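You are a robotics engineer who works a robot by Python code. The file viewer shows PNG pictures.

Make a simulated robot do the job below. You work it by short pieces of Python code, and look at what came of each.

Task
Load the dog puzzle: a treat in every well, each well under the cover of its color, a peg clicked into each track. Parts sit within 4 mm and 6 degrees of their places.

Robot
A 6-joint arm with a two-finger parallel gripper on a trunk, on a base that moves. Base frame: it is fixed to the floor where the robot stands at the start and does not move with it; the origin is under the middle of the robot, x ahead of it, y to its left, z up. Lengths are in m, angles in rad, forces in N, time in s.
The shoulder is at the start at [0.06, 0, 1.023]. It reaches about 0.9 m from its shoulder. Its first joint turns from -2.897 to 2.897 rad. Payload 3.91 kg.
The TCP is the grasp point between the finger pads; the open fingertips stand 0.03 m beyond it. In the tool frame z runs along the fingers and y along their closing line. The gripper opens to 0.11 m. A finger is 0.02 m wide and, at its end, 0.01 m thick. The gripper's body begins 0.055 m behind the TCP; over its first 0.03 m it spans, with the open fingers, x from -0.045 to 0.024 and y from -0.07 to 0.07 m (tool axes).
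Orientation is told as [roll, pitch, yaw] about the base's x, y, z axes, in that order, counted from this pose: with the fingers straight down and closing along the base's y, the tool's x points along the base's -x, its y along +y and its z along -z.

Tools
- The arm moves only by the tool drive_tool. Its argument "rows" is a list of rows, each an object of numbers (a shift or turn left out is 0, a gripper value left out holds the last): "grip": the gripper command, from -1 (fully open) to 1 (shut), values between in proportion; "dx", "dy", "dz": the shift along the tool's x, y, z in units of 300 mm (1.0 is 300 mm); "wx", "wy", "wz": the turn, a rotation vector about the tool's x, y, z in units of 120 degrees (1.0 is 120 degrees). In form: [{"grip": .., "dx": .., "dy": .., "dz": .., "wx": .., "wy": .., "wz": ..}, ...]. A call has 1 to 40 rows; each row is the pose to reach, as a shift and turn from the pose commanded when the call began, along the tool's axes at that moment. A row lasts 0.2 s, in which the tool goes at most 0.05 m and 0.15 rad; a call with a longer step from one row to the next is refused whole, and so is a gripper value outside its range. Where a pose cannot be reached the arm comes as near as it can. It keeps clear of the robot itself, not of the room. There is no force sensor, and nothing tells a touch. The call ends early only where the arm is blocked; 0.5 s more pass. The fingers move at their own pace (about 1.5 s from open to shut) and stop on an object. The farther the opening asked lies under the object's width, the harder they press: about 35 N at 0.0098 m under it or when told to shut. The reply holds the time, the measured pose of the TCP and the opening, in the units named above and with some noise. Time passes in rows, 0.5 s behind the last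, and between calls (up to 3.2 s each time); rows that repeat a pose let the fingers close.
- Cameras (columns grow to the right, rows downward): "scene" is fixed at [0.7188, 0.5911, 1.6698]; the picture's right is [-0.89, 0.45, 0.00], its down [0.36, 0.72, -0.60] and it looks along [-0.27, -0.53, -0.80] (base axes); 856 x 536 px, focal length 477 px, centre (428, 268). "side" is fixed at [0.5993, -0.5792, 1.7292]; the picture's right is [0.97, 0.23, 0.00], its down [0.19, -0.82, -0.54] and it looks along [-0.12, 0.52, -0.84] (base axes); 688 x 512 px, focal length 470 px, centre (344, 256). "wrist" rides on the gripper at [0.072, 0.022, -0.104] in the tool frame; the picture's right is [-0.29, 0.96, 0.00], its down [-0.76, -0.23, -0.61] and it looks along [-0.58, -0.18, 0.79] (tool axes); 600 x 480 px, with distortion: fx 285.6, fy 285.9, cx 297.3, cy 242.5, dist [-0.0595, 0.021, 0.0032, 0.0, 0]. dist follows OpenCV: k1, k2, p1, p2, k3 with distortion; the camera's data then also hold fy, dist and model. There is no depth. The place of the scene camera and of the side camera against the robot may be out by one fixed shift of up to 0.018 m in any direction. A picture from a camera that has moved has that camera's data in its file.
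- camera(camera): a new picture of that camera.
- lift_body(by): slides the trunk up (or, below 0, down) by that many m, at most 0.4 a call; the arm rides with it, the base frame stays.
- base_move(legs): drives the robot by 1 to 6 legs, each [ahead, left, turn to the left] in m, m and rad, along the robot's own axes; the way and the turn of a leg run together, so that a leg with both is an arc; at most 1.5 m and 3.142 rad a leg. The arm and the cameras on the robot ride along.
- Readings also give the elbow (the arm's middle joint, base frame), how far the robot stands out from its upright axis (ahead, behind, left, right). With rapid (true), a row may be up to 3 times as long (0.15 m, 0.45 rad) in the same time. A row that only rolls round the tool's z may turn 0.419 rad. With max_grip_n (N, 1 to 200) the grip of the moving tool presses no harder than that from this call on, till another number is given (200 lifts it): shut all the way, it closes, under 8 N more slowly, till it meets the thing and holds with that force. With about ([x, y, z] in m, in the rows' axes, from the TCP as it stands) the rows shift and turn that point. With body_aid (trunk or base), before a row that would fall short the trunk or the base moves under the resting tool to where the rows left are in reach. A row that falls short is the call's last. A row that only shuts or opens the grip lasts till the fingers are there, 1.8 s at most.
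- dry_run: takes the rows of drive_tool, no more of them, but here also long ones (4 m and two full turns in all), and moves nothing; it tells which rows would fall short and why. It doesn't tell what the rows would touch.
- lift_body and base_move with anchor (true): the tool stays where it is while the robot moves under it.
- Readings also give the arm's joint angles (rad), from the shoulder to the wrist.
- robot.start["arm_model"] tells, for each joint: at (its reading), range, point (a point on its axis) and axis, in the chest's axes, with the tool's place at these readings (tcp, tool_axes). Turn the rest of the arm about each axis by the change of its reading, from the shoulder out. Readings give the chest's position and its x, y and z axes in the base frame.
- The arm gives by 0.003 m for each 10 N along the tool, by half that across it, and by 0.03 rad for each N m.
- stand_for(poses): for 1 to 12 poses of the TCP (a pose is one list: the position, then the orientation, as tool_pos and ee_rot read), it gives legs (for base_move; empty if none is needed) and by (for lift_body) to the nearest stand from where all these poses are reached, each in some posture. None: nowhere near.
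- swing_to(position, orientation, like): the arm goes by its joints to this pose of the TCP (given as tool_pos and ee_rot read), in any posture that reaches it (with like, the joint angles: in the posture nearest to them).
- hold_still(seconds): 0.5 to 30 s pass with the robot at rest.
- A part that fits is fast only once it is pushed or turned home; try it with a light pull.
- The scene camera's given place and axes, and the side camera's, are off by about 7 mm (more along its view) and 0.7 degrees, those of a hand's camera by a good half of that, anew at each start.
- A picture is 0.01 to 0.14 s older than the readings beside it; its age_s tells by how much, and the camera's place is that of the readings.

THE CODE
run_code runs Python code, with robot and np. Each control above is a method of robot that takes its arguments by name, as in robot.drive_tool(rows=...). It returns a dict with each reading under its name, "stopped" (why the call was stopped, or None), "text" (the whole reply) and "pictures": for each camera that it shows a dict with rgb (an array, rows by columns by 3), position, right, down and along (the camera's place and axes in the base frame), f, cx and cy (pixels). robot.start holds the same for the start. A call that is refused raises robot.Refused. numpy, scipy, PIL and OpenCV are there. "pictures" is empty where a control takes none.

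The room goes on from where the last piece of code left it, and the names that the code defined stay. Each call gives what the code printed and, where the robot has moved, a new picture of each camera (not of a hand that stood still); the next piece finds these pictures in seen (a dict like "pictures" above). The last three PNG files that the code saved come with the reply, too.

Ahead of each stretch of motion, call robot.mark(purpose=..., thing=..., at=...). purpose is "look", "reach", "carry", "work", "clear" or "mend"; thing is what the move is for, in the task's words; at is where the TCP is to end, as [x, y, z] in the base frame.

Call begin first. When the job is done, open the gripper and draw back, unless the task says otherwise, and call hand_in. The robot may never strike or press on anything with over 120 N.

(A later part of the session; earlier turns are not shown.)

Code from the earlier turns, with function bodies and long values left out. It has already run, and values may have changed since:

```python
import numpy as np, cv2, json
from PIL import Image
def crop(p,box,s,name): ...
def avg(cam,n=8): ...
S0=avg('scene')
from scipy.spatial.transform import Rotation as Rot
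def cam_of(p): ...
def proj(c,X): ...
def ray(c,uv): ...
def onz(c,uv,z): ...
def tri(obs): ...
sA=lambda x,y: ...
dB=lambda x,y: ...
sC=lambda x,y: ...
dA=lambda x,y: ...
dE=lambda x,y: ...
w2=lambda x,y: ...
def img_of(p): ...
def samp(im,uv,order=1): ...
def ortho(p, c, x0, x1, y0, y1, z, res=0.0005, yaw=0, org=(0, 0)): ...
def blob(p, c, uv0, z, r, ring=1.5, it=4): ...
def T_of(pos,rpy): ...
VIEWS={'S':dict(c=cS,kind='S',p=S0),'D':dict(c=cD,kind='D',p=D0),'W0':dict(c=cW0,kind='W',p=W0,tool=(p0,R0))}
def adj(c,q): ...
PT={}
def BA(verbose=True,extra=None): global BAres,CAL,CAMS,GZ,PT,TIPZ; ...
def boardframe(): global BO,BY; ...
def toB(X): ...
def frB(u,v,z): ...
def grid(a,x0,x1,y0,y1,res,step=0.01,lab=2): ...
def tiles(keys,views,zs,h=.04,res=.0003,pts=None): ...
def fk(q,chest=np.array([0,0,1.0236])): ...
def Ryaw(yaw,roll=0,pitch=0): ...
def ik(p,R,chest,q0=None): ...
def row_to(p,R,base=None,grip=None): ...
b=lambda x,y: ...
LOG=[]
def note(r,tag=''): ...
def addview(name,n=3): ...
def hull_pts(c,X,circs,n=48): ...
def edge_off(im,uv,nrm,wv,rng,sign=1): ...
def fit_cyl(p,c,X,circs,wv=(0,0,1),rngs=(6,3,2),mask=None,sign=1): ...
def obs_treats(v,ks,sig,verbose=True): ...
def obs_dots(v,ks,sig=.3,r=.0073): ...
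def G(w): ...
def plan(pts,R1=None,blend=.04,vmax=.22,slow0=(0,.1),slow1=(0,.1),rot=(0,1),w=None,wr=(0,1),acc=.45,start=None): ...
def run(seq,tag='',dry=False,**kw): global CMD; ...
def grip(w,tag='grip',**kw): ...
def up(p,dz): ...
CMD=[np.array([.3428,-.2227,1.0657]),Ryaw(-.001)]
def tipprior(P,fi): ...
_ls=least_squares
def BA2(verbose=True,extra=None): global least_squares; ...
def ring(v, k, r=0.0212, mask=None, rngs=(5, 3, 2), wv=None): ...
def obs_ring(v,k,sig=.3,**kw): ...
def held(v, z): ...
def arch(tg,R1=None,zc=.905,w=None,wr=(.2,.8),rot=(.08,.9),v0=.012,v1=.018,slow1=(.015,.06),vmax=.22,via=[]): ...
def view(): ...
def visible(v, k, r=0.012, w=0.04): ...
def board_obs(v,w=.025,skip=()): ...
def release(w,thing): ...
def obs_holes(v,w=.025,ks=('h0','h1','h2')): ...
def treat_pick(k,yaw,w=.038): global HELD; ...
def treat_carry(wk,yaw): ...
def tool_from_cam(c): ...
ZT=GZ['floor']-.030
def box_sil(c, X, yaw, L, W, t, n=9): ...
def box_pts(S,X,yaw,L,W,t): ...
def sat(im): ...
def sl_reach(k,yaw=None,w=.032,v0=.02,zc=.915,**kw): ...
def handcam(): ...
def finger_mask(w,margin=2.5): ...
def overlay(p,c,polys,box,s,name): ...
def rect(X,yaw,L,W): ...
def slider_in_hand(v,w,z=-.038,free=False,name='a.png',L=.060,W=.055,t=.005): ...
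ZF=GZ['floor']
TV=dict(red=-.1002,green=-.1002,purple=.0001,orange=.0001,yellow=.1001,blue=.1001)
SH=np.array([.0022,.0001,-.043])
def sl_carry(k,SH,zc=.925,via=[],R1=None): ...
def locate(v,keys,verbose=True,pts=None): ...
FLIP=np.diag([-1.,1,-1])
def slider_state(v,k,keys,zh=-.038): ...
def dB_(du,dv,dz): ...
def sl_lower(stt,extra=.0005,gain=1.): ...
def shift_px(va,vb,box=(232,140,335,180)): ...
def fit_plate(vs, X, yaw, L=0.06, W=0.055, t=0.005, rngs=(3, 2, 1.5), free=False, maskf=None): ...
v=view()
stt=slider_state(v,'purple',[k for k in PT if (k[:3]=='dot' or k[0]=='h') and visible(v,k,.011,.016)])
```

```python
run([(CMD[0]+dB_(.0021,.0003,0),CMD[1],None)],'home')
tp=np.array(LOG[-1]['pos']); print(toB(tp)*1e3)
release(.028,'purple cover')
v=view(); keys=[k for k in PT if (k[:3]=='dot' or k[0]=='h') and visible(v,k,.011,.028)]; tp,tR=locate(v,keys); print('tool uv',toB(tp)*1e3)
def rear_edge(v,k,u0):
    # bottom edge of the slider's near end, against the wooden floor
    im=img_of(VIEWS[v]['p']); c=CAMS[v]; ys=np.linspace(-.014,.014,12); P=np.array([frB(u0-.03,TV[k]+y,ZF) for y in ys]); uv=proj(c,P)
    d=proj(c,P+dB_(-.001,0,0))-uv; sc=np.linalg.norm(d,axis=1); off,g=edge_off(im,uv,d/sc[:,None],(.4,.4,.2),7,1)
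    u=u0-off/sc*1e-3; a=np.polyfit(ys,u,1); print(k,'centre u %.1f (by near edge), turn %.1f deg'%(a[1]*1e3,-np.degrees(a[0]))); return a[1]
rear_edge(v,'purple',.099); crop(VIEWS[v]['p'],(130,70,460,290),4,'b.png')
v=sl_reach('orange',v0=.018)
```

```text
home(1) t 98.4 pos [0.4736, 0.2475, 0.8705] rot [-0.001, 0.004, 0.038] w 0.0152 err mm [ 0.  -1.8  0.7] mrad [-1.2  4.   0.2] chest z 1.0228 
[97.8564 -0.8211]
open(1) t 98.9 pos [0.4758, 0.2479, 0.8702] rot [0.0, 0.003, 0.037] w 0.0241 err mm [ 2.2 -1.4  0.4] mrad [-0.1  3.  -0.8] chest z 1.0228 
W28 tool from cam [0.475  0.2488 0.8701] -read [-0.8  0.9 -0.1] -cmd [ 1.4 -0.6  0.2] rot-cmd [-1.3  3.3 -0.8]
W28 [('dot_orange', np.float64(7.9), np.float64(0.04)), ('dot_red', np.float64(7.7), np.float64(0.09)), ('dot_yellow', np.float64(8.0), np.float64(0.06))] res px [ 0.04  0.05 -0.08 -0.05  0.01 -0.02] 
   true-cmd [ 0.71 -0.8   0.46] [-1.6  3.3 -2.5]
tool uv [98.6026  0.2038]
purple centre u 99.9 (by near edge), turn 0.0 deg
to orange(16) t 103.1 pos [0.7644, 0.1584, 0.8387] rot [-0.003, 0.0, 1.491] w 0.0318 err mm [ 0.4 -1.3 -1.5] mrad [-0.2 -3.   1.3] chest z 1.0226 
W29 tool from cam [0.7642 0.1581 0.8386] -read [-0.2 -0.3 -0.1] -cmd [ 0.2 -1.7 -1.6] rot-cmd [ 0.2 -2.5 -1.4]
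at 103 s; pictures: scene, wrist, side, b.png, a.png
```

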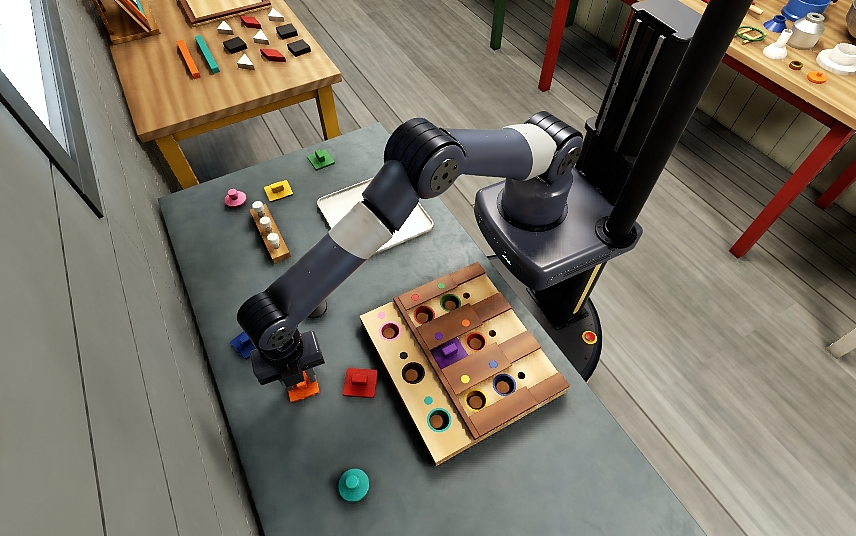

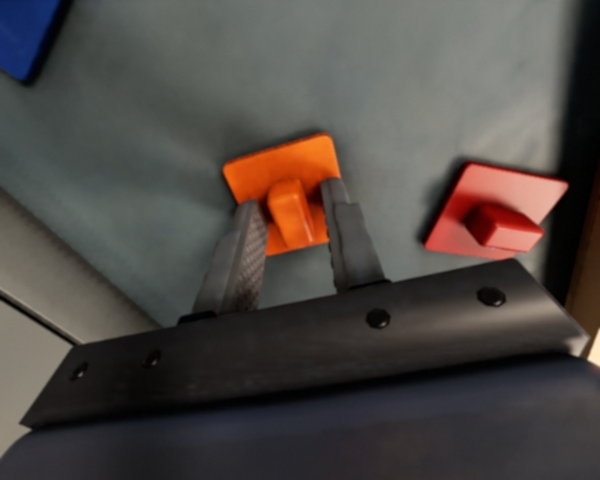

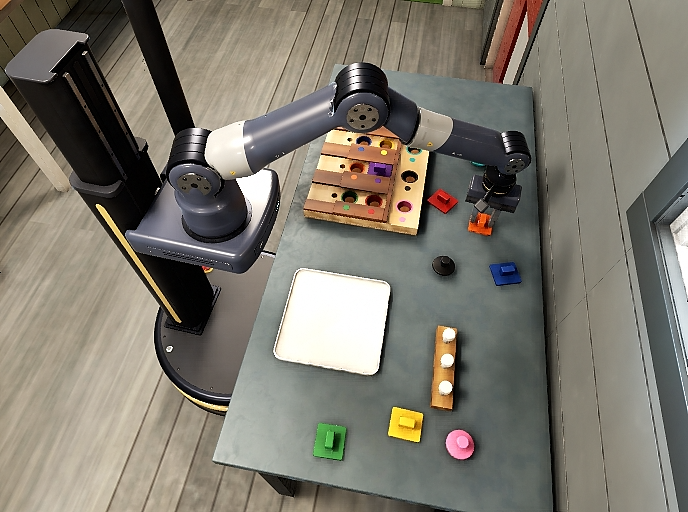

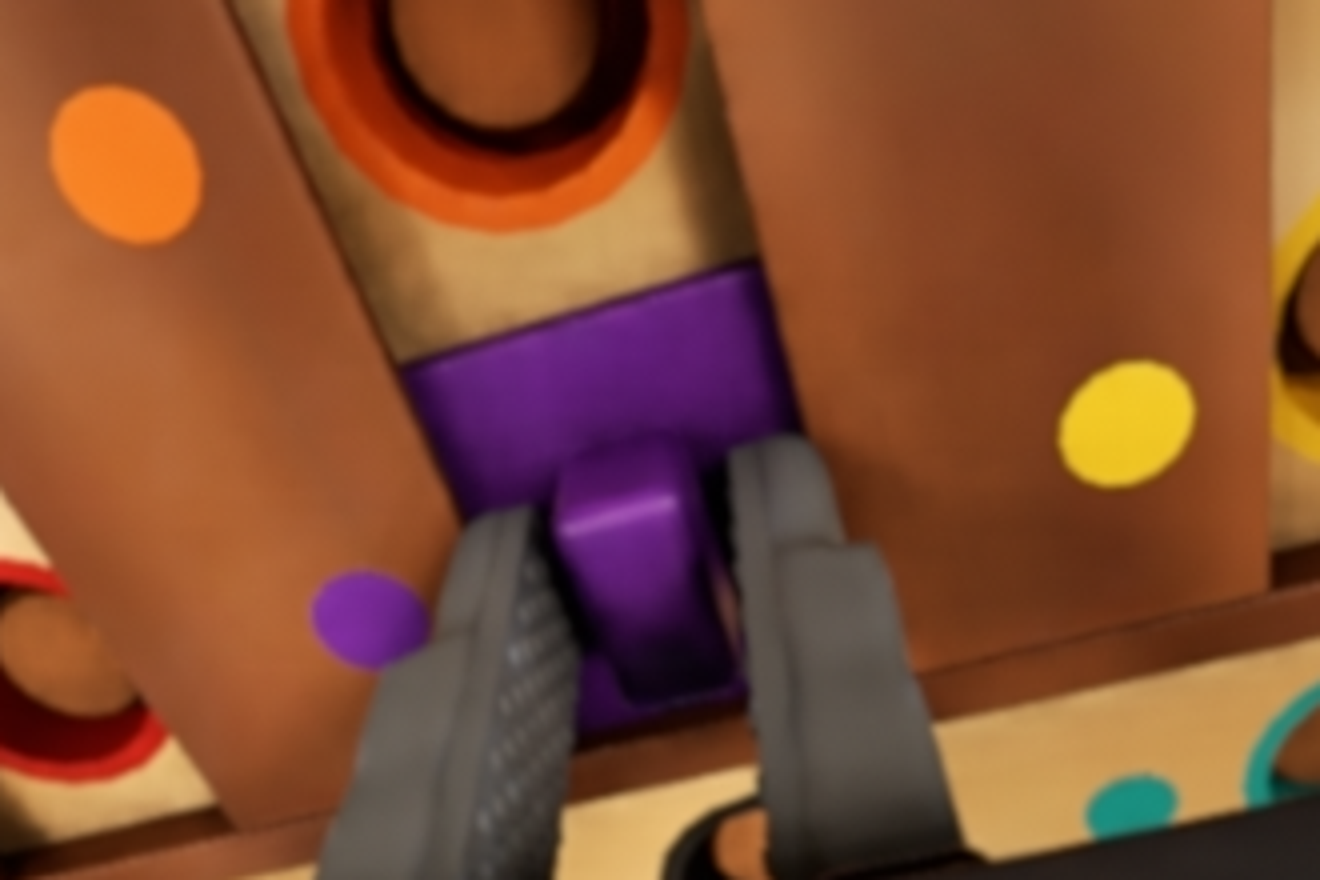

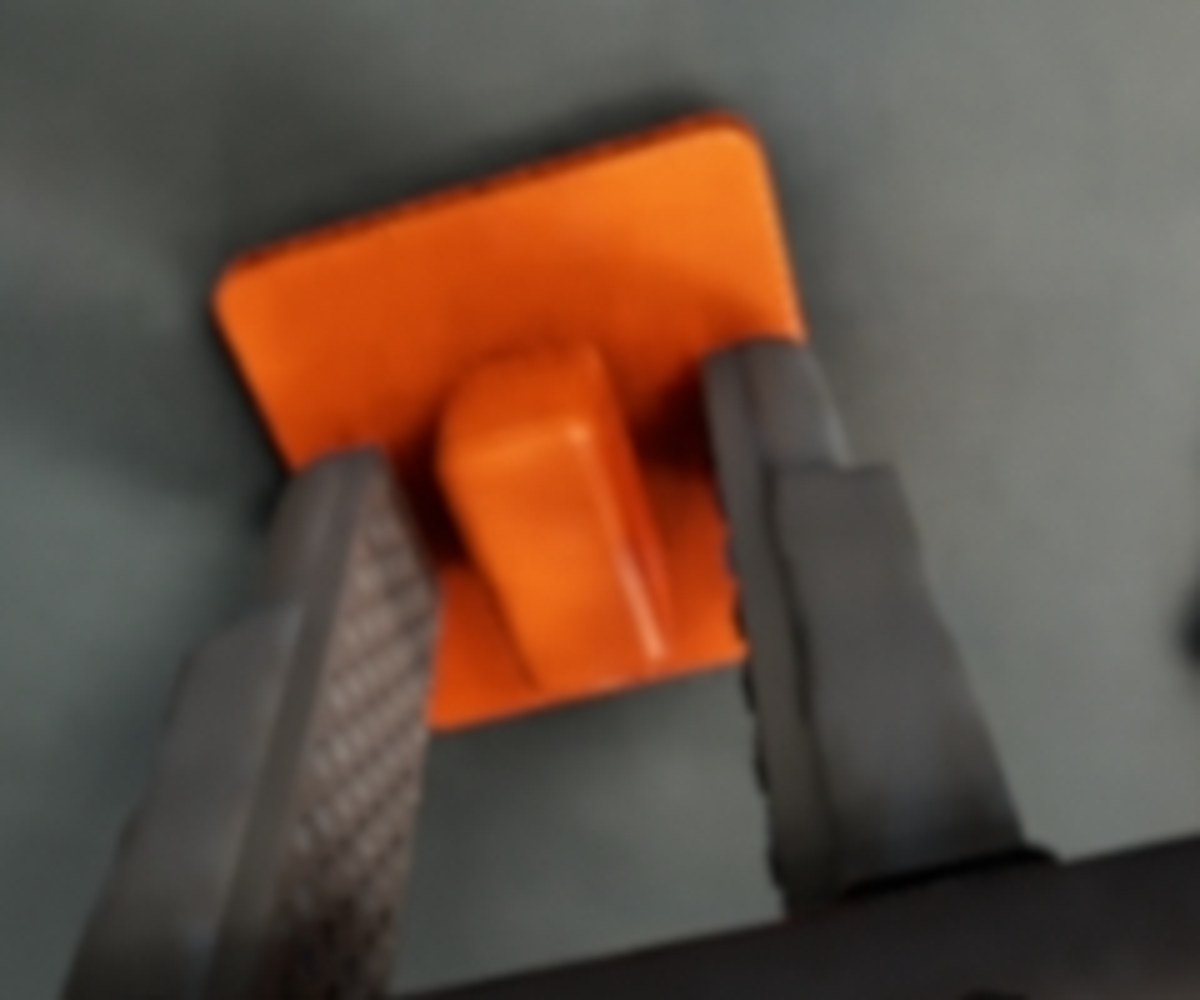

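```python
BK=[k for k in PT if k[:2] in('do','w_','bc') or k[0]=='h']
BLOC={k:np.r_[toB(PT[k]),PT[k][2]] for k in BK}
BO0,BY0=BO.copy(),BY
def fixed(n=2):
    VIEWS['S']['p']=avg('scene',n); VIEWS['D']['p']=avg('side',n)
def board_fit(keysS,keysD,guess=(0,0,0),apply=True):
    global BO,BY
    q=np.array(guess,float)
    def pts(keys,q):
        a=BY+q[2]; cs,sn=np.cos(a),np.sin(a); L=np.array([BLOC[k] for k in keys]); return np.stack([BO[0]+q[0]+cs*L[:,0]-sn*L[:,1],BO[1]+q[1]+sn*L[:,0]+cs*L[:,1],L[:,2]],-1)
    for it in range(2):
        D=[]
        for v,keys in(('S',keysS),('D',keysD)):
            if not keys: continue
            P=pts(keys,q); B=[blob(VIEWS[v]['p'],CAMS[v],proj(CAMS[v],X),X[2],.0075) for X in P]
            ok=[b[2]<.0008 and abs(b[1]-.0075)<.0012 for b in B]
            if any(ok): D.append((v,[k for k,o in zip(keys,ok) if o],np.array([b[0] for b,o in zip(B,ok) if o])))
        s=_ls(lambda q:np.concatenate([(proj(CAMS[v],pts(ks,q))-U).ravel() for v,ks,U in D]),q,loss='soft_l1',f_scale=.2,x_scale=1e-3); q=s.x
    print('board moved mm',np.round(q[:2]*1e3,2),'mrad %.1f'%(q[2]*1e3),'n',[len(d[1]) for d in D],'rms %.2f'%np.sqrt(np.mean(s.fun**2)))
    if apply: set_board(BO+q[:2],BY+q[2])
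    return q
def set_board(o,y):
    global BO,BY
    BO,BY=np.array(o),y
    for k in BK: PT[k]=frB(*BLOC[k])
fixed(3)
g=onz(CAMS['S'],np.array([465.,379.]),PT['dot_yellow'][2])-PT['dot_yellow']; print(g)
DK=[k for k in BK if k[:3]=='dot' or k[0]=='h']
q=board_fit(DK,['dot_red','dot_green','dot_pink','dot_purple','dot_orange','dot_black','h0','h1'],(g[0],g[1],0))
sv=CMD; CMD=list(LOG[-2]['cmd'])
for p,R,g in arch(sv[0],sv[1],v1=.022,v0=.018,zc=.915,w=.032,wr=(.25,.8),rot=(.08,.92))[:7]: print(np.round((p-CMD[0])*1e3,1),round(Rot.from_matrix(R@CMD[1].T).as_rotvec()[2],3),g)
CMD=sv
d=np.abs(VIEWS['S']['p']['f32']-S0['f32']).mean(-1); Image.fromarray(np.clip(d*4,0,255).astype(np.uint8)).save('a.png')
crop(VIEWS['S']['p'],(345,245,585,475),5,'b.png')
```

```text
[ 0.0188 -0.0059  0.    ]
board moved mm [18.15 -5.12] mrad -5.1 n [12, 8] rms 0.09
[ 0.   0.  10.4] 0.0 None
[ 9.7 -3.  33.9] 0.002 None
[ 45.2 -13.9  43.7] 0.091 None
[ 70.7 -21.8  45.1] 0.227 0.4181818181818182
[ 93.8 -28.9  45.2] 0.363 0.4181818181818182
[116.9 -36.1  45.2] 0.499 0.4181818181818182
[139.9 -43.2  45.2] 0.635 0.4181818181818182
at 103 s; pictures: a.png, b.png
```

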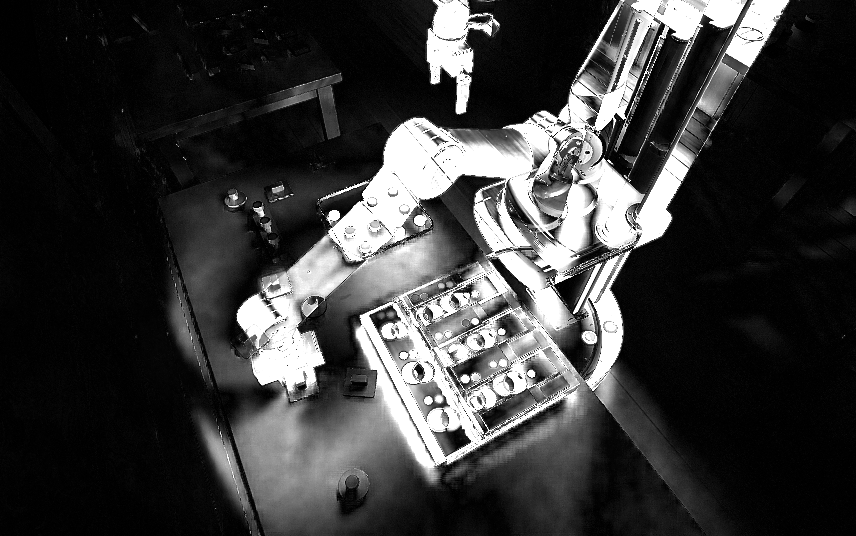

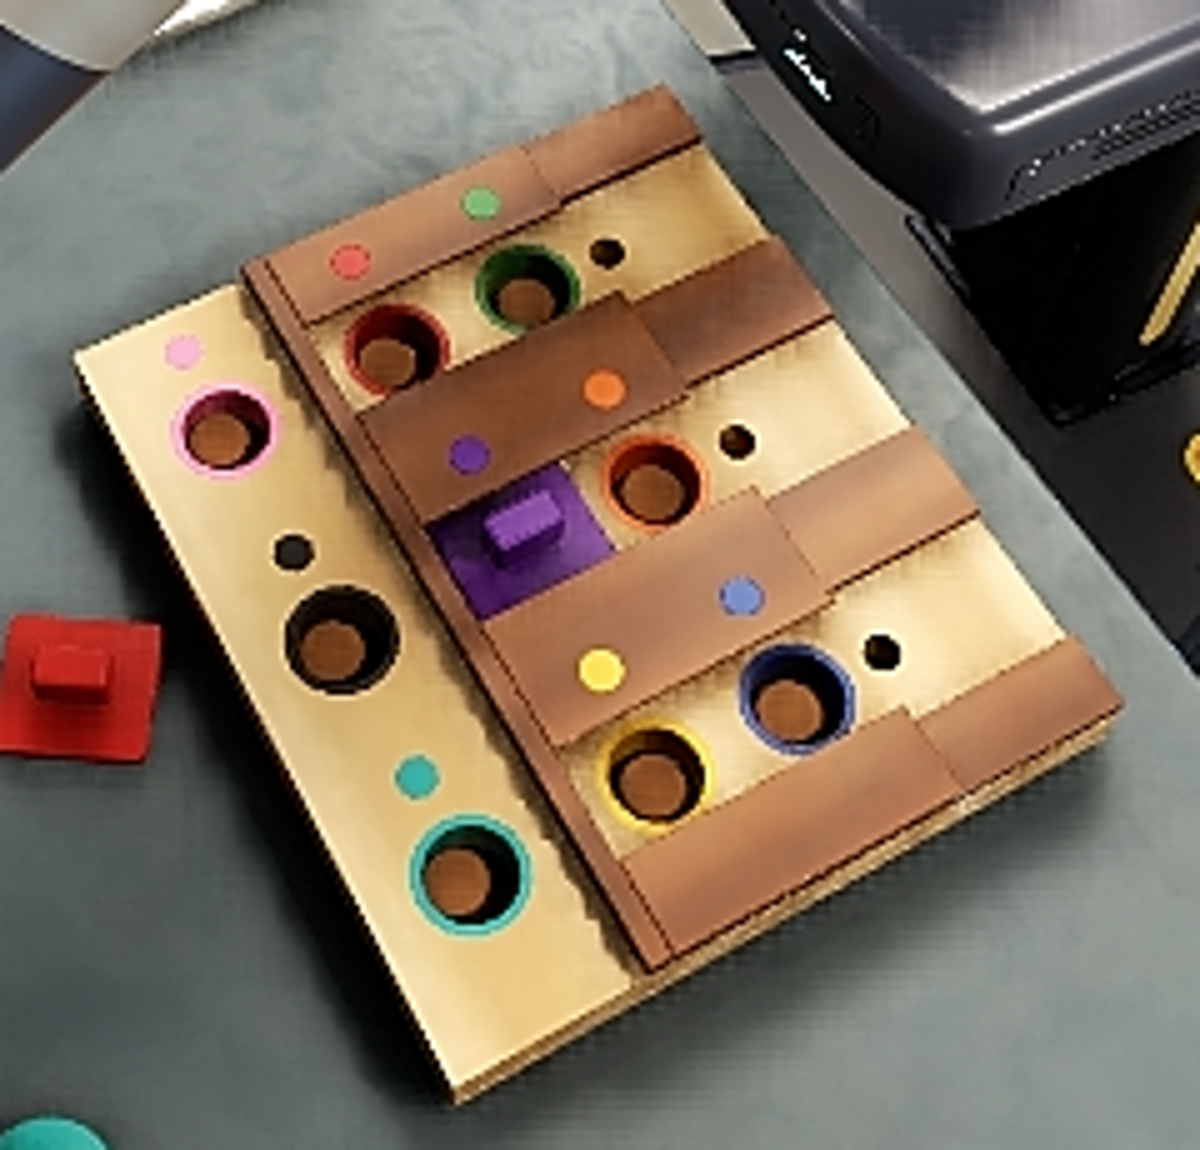

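```python
ZG=ZT+.0125+.03+.0035
run([(up(CMD[0],.0045),CMD[1],G(0)),(up(CMD[0],.0045),CMD[1],G(0))],'grip')
def sl_measure(zt=None):
    v=view(); z=(LOG[-1]['pos'][2]+VIEWS[v]['tool'][0][2])/2; zh=-(z-(ZT+.005)); print('plate top in hand %.1f'%(zh*1e3))
    assert .0135<LOG[-1]['w']<.0175
    X,yaw,L,W=slider_in_hand(v,.0152,zh,free=True); return np.array([X[0]+.0003,0,zh-.005]),zh
SH,ZH=sl_measure(); print(SH)
```

```text
grip(2) t 104.0 pos [0.7648, 0.1584, 0.8451] rot [0.0, 0.004, 1.489] w 0.0175 err mm [ 0.8 -1.3  0.4] mrad [-4.   0.3 -0.7] chest z 1.0226 
W30 tool from cam [0.7641 0.1584 0.8443] -read [-0.7  0.  -0.8] -cmd [ 0.1 -1.3 -0.3] rot-cmd [-2.9  1.9 -0.5]
plate top in hand -41.7
Traceback (most recent call last):
  File "code39", line 7, in <module>
    SH,ZH=sl_measure(); print(SH)
          ~~~~~~~~~~^^
  File "code39", line 5, in sl_measure
    assert .0135<LOG[-1]['w']<.0175
           ^^^^^^^^^^^^^^^^^^^^^^^^
AssertionError
at 104 s; pictures: scene, wrist, side
```

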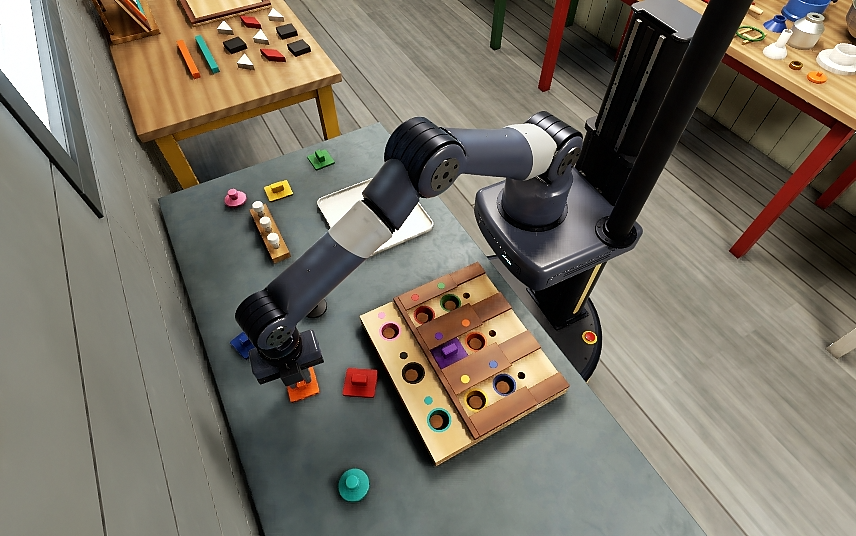

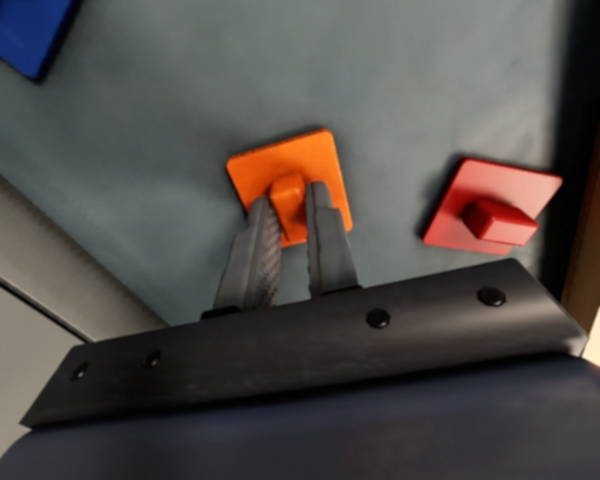

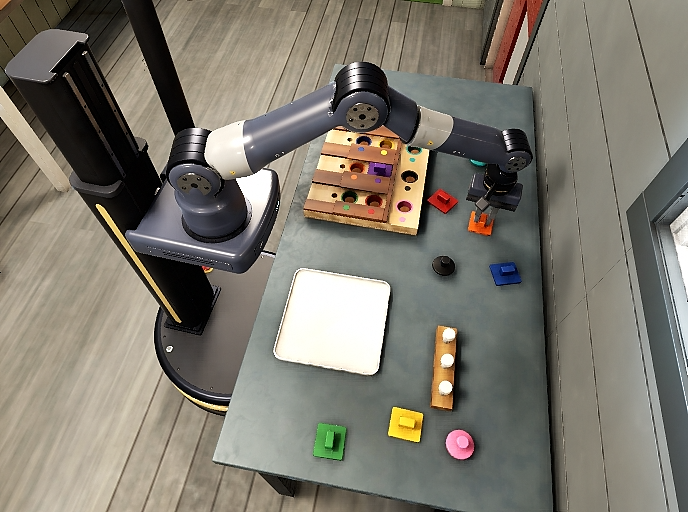

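```python
r=robot.hold_still(seconds=0.5); note(r,'hold')
SH,ZH=sl_measure(); print(SH)
```

```text
hold t 104.6 pos [0.7649, 0.1581, 0.8451] rot [0.0, -0.002, 1.491] w 0.0154 err mm [ 0.9 -1.6  0.4] mrad [ 2.  -0.2  1.3] chest z 1.0226 
W31 tool from cam [0.7642 0.1581 0.8434] -read [-0.7  0.  -1.7] -cmd [ 0.2 -1.6 -1.2] rot-cmd [ 3.1  0.1 -1.2]
plate top in hand -41.2
in hand [  1.0766  -1.0145 -41.1981] yaw -4.0 mrad L 60.0 W 55.4 rms 0.30 n 35
[ 0.0014  0.     -0.0462]
at 105 s; pictures: scene, wrist, side, a.png
```

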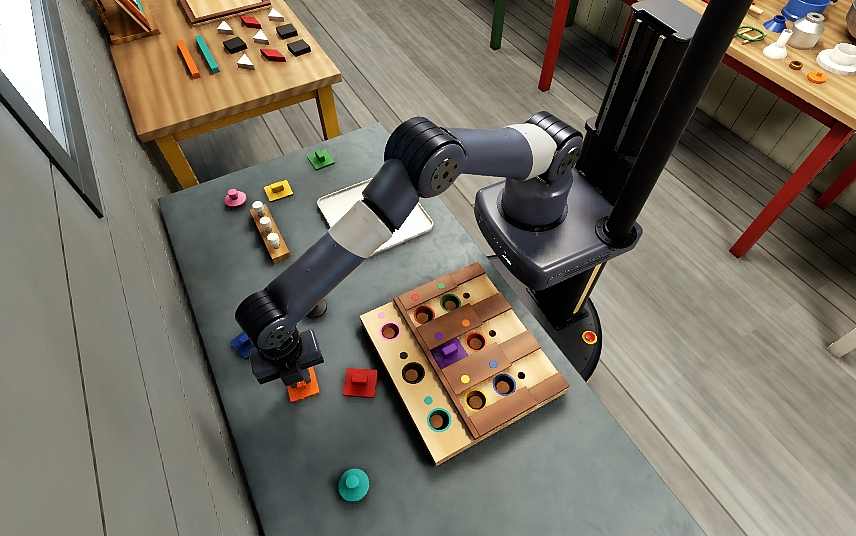

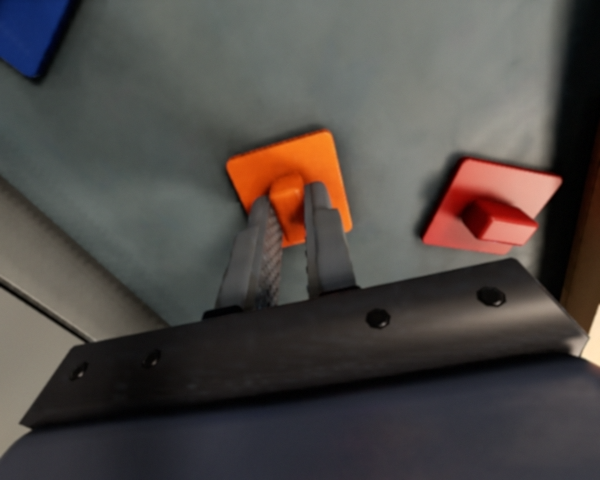

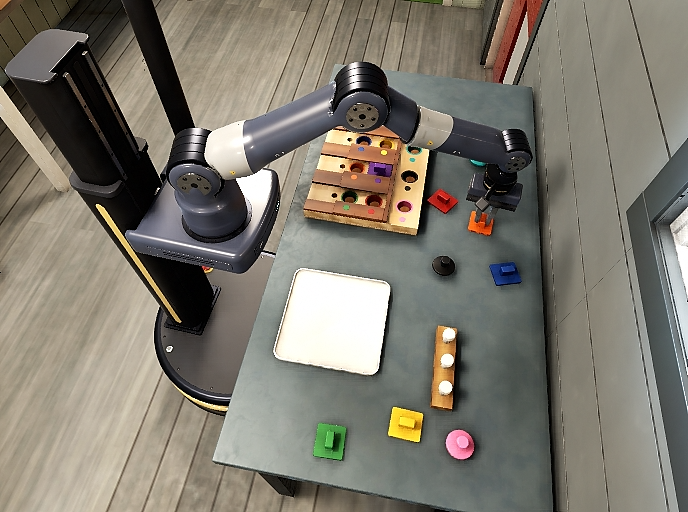

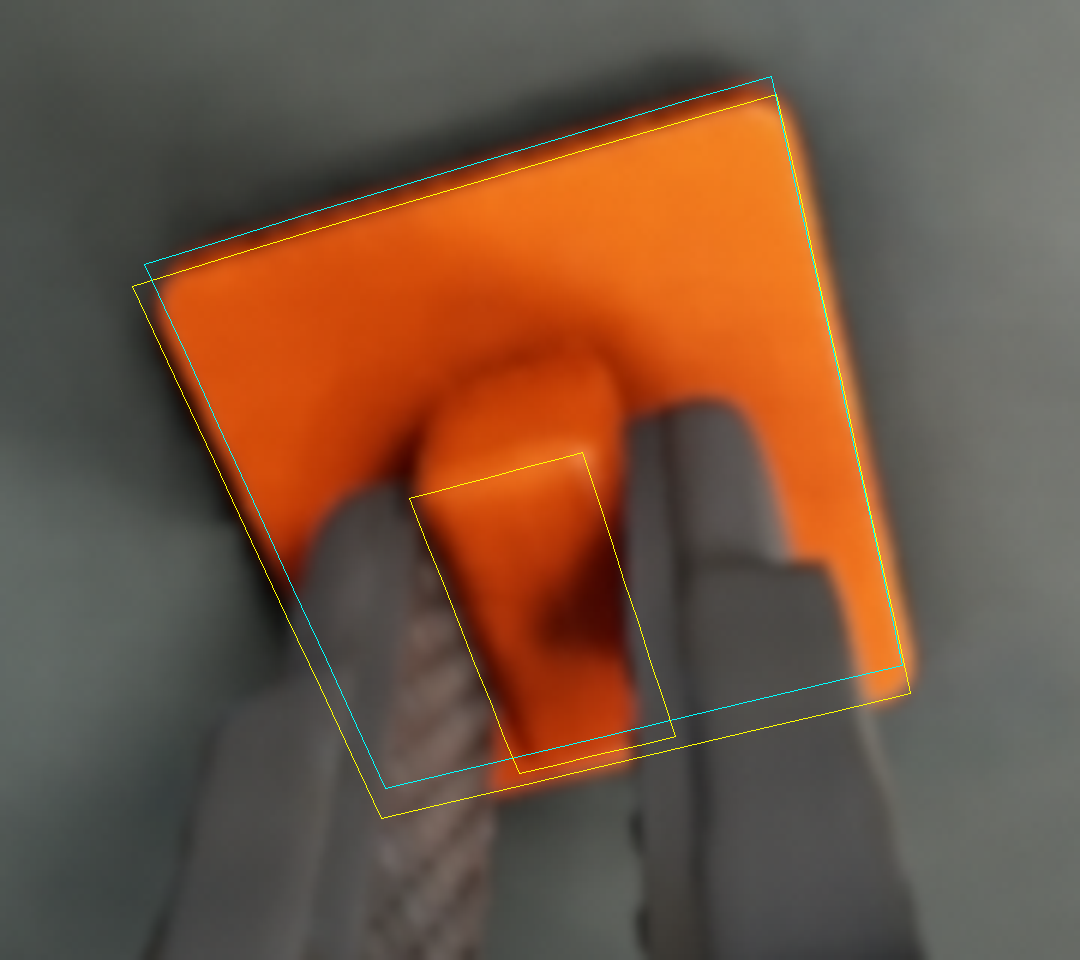

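```python
def vis_keys(v,w=.016,skip=()): return [k for k in BK if (k[:3]=='dot' or k[0]=='h') and k not in skip and visible(v,k,.0115,w)]
def slider_state(v,k,SH,keys=None,name='a.png'):
    keys=keys or vis_keys(v,skip=['h%d'%(round(TV[k]*10)+1)])
    tp,tR=locate(v,keys); Xw=tp+tR@FLIP@SH; uv=toB(Xw); d=tR@FLIP@[1,0,0]; ya=np.arctan2(d[1],d[0])-BY
    print('slider u %.1f  v-off %.2f  above floor %.1f  yaw %.1f mrad'%(uv[0]*1e3,(uv[1]-TV[k])*1e3,(Xw[2]-ZF)*1e3,ya*1e3))
    polys=[([frB(-.064,TV[k]+s*a,ZF+.0062),frB(.008,TV[k]+s*a,ZF+.0062)],(0,255,0)) for s in(-1,1) for a in(.0285,.0715)]+[(rect(Xw+[0,0,.005],ya+BY,.06,.055),(255,255,0))]
    overlay(VIEWS[v]['p'],CAMS[v],polys,(130,70,460,290),4,name)
    return uv[0],uv[1]-TV[k],Xw[2]-ZF,ya
SH[2]=-.0465
OFFB=np.array([.0002,-.001,.0008])
v=sl_carry('orange',SH); stt=slider_state(v,'orange',SH)
```

```text
to bay(17) t 109.1 pos [0.3641, 0.2396, 0.8844] rot [-0.005, 0.001, 0.031] w 0.0154 err mm [ 0.7 -0.2  0.6] mrad [-5.   0.8 -0. ] chest z 1.0217 
W32 tool from cam [0.3652 0.2395 0.8853] -read [ 1.1 -0.1  0.9] -cmd [ 1.8 -0.3  1.5] rot-cmd [-2.6 -0.4  0.6]
W32 [('dot_blue', np.float64(7.8), np.float64(0.06)), ('dot_green', np.float64(7.5), np.float64(0.06)), ('h0', np.float64(7.1), np.float64(0.03)), ('h2', np.float64(7.1), np.float64(0.06))] res px [ 0.19 -0.25 -0.03  0.   -0.09 -0.   -0.08  0.22] 
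   true-cmd [ 0.71 -0.42  1.33] [-3.7 -0.1 -0.8]
slider u -28.5  v-off 0.39  above floor 10.5  yaw -0.8 mrad
at 109 s; pictures: scene, wrist, side, a.png
```

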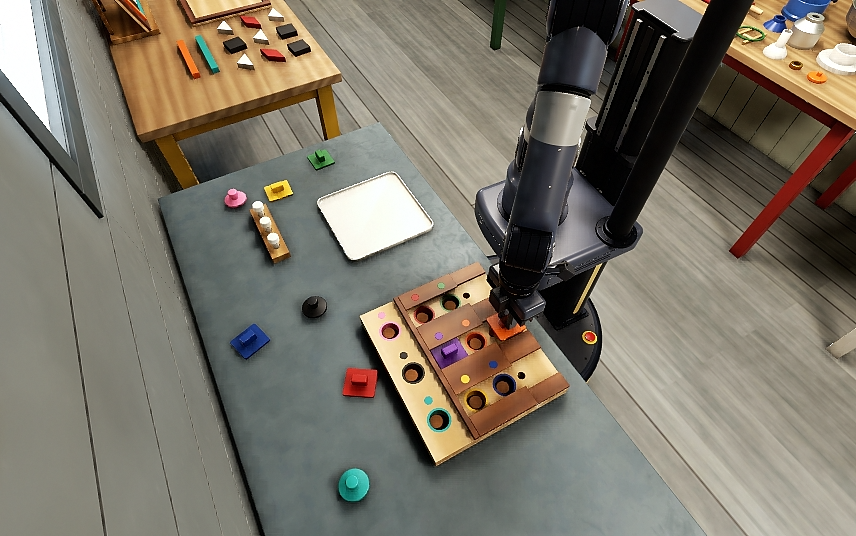

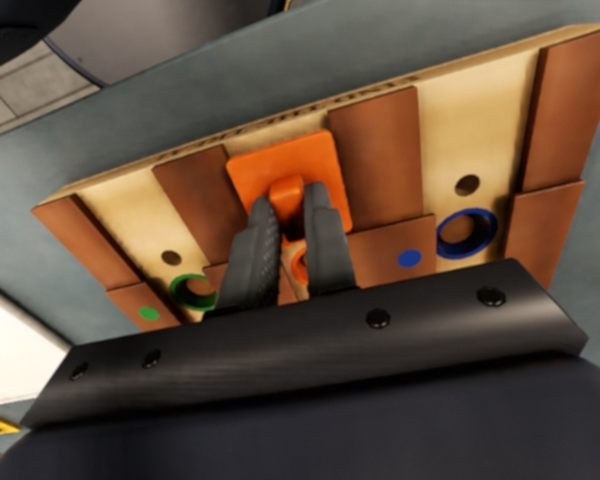

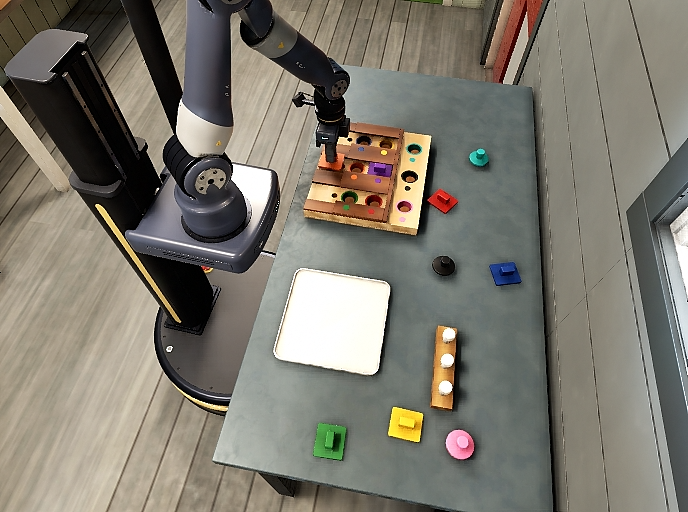

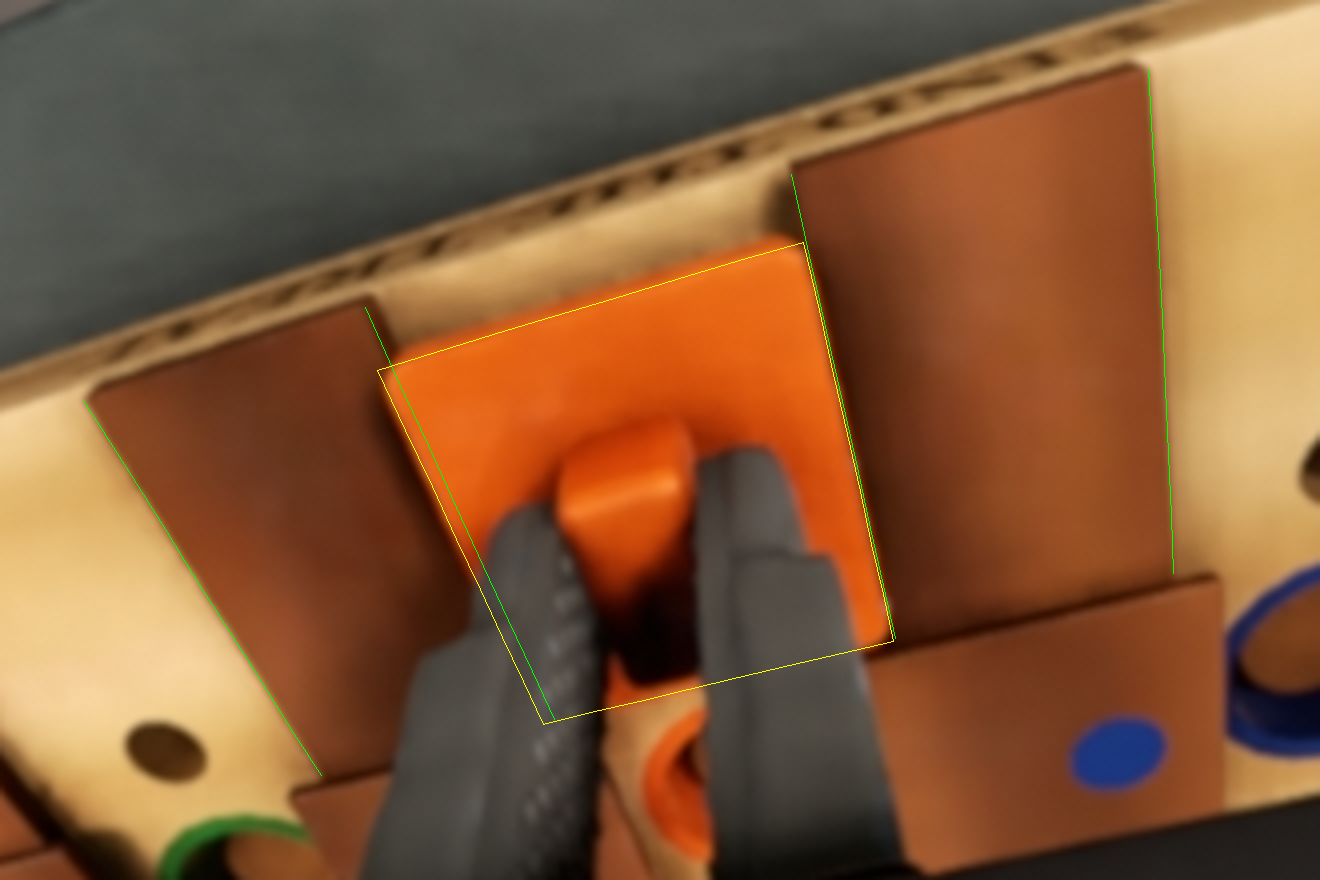

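```python
def sl_slide(k,stt,ut):
    u,dv,h,ya=stt; a=CMD[0]; dv=float(np.clip(dv,-.0008,.0008)); e=a+dB_(ut-u,-dv*.6,0)
    robot.mark(purpose='work',thing=k+' cover',at=list(map(float,e)))
    return run(plan([a+dB_(.006,-dv*.6,0),e],blend=.003,vmax=.1,slow0=(.012,.04),slow1=(.008,.035)),'slide')
sl_lower(stt,extra=.0006); v=view(); stt=slider_state(v,'orange',SH,name='b.png')
assert stt[2]<.0012 and abs(stt[1])<.0014
sl_slide('orange',stt,.0388); v=view(); stt=slider_state(v,'orange',SH); rear_edge(v,'orange',stt[0])
```

```text
lower(4) t 110.2 pos [0.3647, 0.2389, 0.8744] rot [-0.005, 0.001, 0.033] w 0.0154 err mm [ 1.3 -0.5  1.8] mrad [-5.   0.8  1.4] chest z 1.0218 
W33 tool from cam [0.3639 0.2387 0.8739] -read [-0.8 -0.2 -0.5] -cmd [ 0.6 -0.7  1.3] rot-cmd [-2.9  0.1  0.7]
W33 [('h0', np.float64(7.0), np.float64(0.04)), ('h2', np.float64(7.0), np.float64(0.1))] res px [-0.02 -0.04  0.01  0.02] 
   true-cmd [-0.13 -0.67  1.42] [-2.3  0.2 -0.2]
slider u -29.3  v-off -0.15  above floor -0.5  yaw 0.3 mrad
slide(6) t 111.8 pos [0.4316, 0.2408, 0.8728] rot [-0.003, 0.001, 0.031] w 0.0154 err mm [ 0.1 -0.8  0.2] mrad [-3.   0.9 -0.6] chest z 1.0218 
W34 tool from cam [0.4313 0.2421 0.874 ] -read [-0.3  1.3  1.2] -cmd [-0.2  0.5  1.4] rot-cmd [-3.5  0.9  1.5]
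W34 [('dot_blue', np.float64(7.9), np.float64(0.04)), ('dot_green', np.float64(7.7), np.float64(0.04)), ('h0', np.float64(7.3), np.float64(0.07)), ('h2', np.float64(7.2), np.float64(0.08))] res px [ 0.03 -0.25  0.04 -0.15 -0.16  0.14  0.06  0.21] 
   true-cmd [-0.16 -0.12  1.47] [-3.8  1.8 -1.3]
slider u 38.7  v-off 0.42  above floor -0.5  yaw -0.7 mrad
orange centre u 38.5 (by near edge), turn 0.3 deg
at 112 s; pictures: scene, wrist, side, b.png, a.png
```

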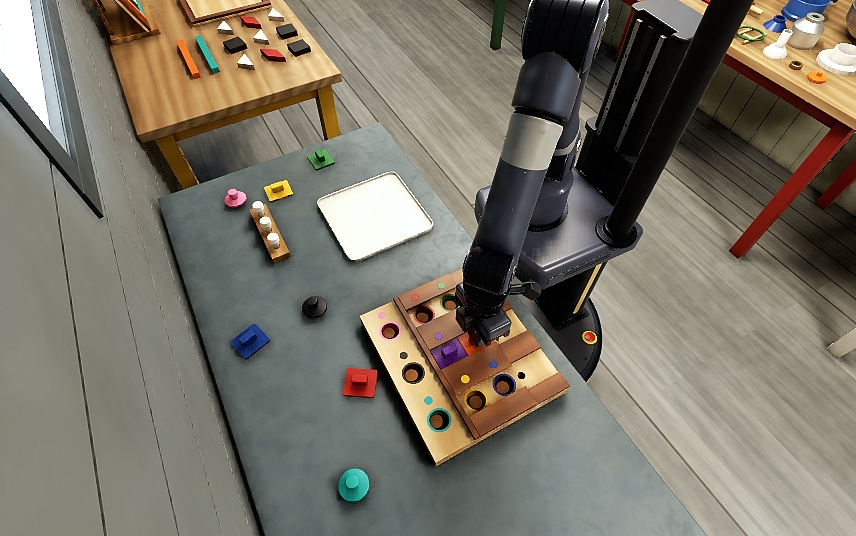

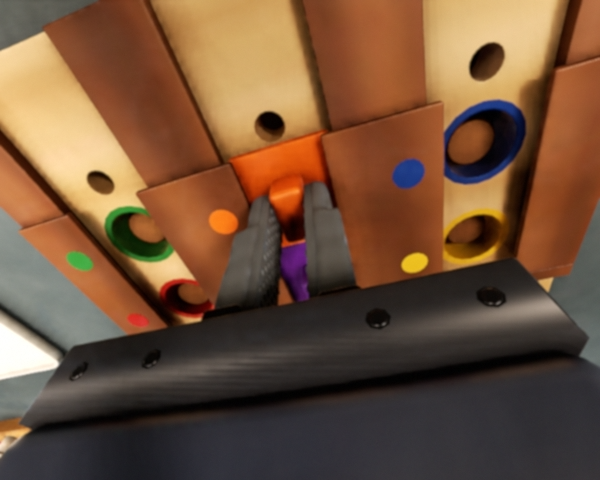

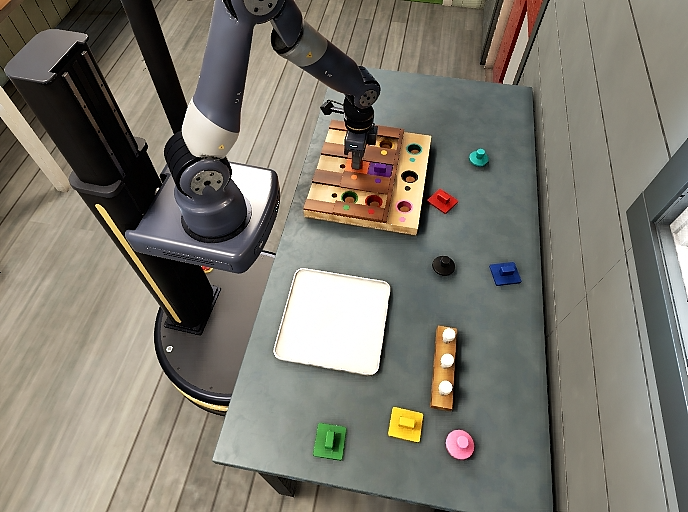

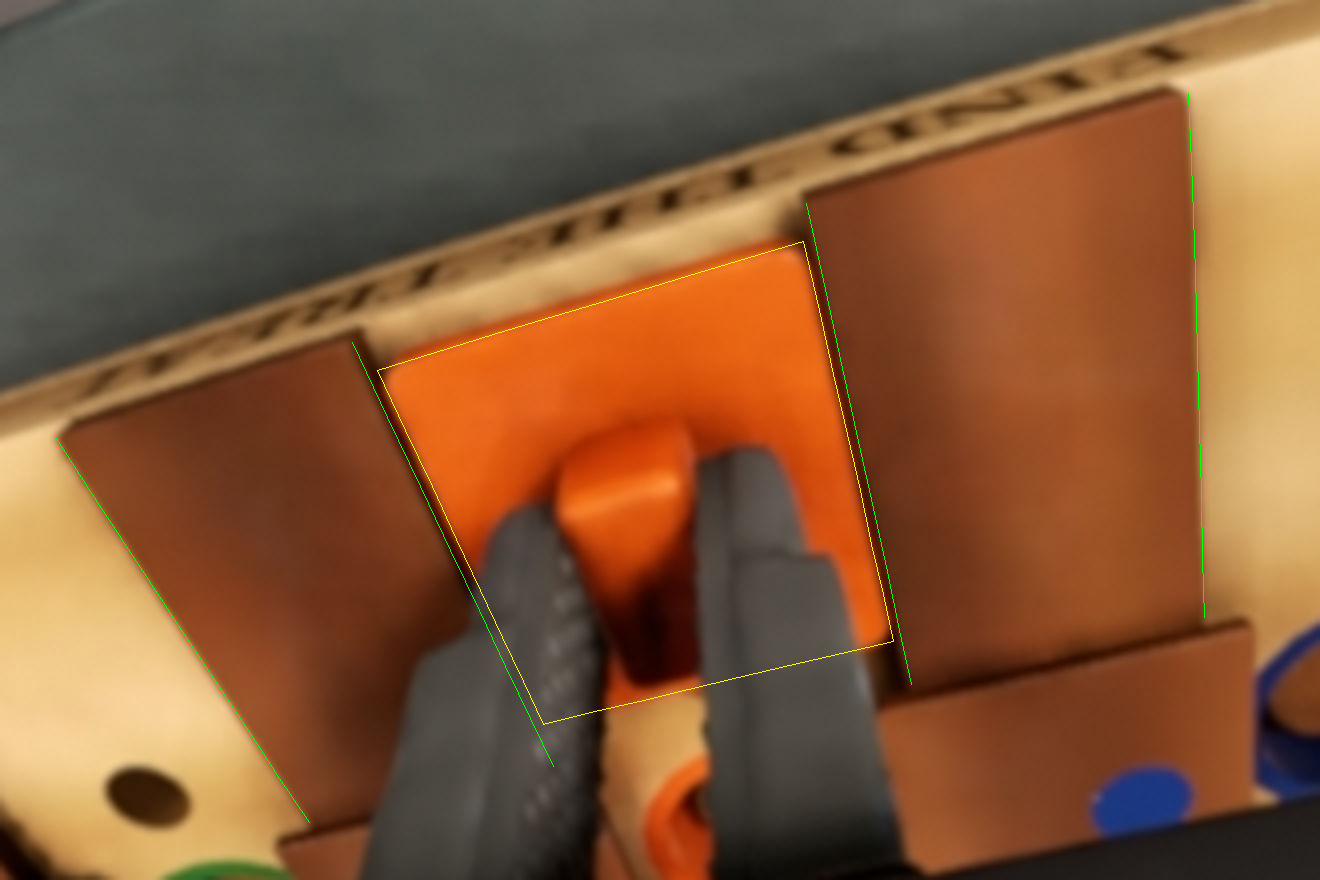

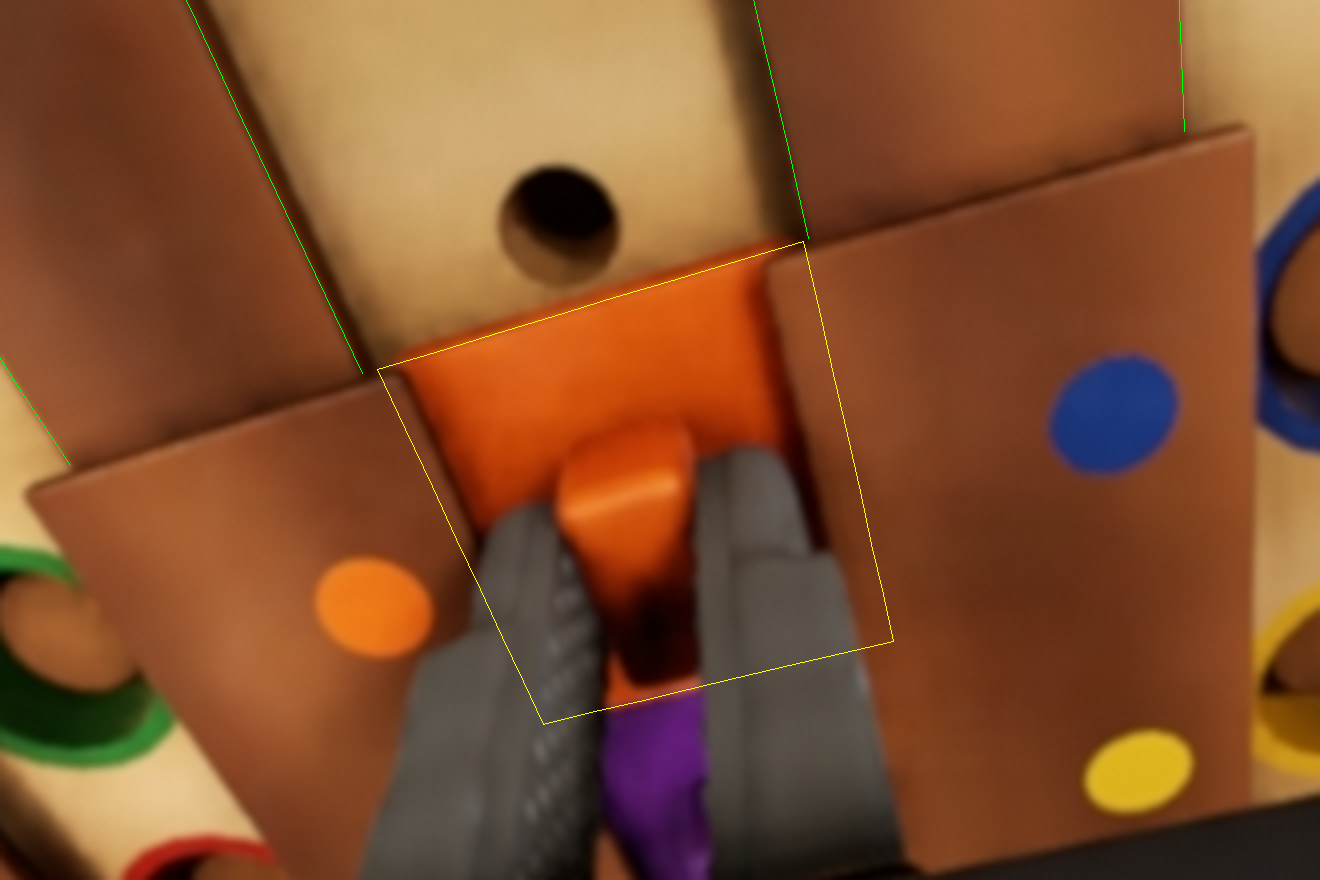

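```python
def sl_release(k):
    r=release(.0215,k+' cover'); 
    if r['width']<.0195: r=robot.hold_still(seconds=.5); note(r,'hold')
    assert r['width']>.0195
sl_release('orange')
v=sl_reach('red',v0=.02,zc=.92)
fixed(2); q=board_fit([k for k in DK if k not in('dot_black','dot_pink')],['dot_red','dot_green','h0'],apply=False)
```

```text
open(1) t 112.4 pos [0.4321, 0.2417, 0.8721] rot [-0.005, 0.003, 0.031] w 0.0216 err mm [ 0.6  0.1 -0.5] mrad [-5.1  2.8 -0.6] chest z 1.0217 
to red(11) t 115.6 pos [0.6628, 0.2075, 0.8429] rot [-0.003, 0.002, -0.536] w 0.0321 err mm [-0.1 -0.7 -0.8] mrad [-1.6  3.3  0.5] chest z 1.0231 
W35 tool from cam [0.6627 0.2081 0.843 ] -read [-0.1  0.6  0.1] -cmd [-0.3 -0.1 -0.7] rot-cmd [-2.7  3.8  0.3]
board moved mm [-0.02  0.02] mrad 0.1 n [10, 3] rms 0.08
at 116 s; pictures: scene, wrist, side, a.png
```

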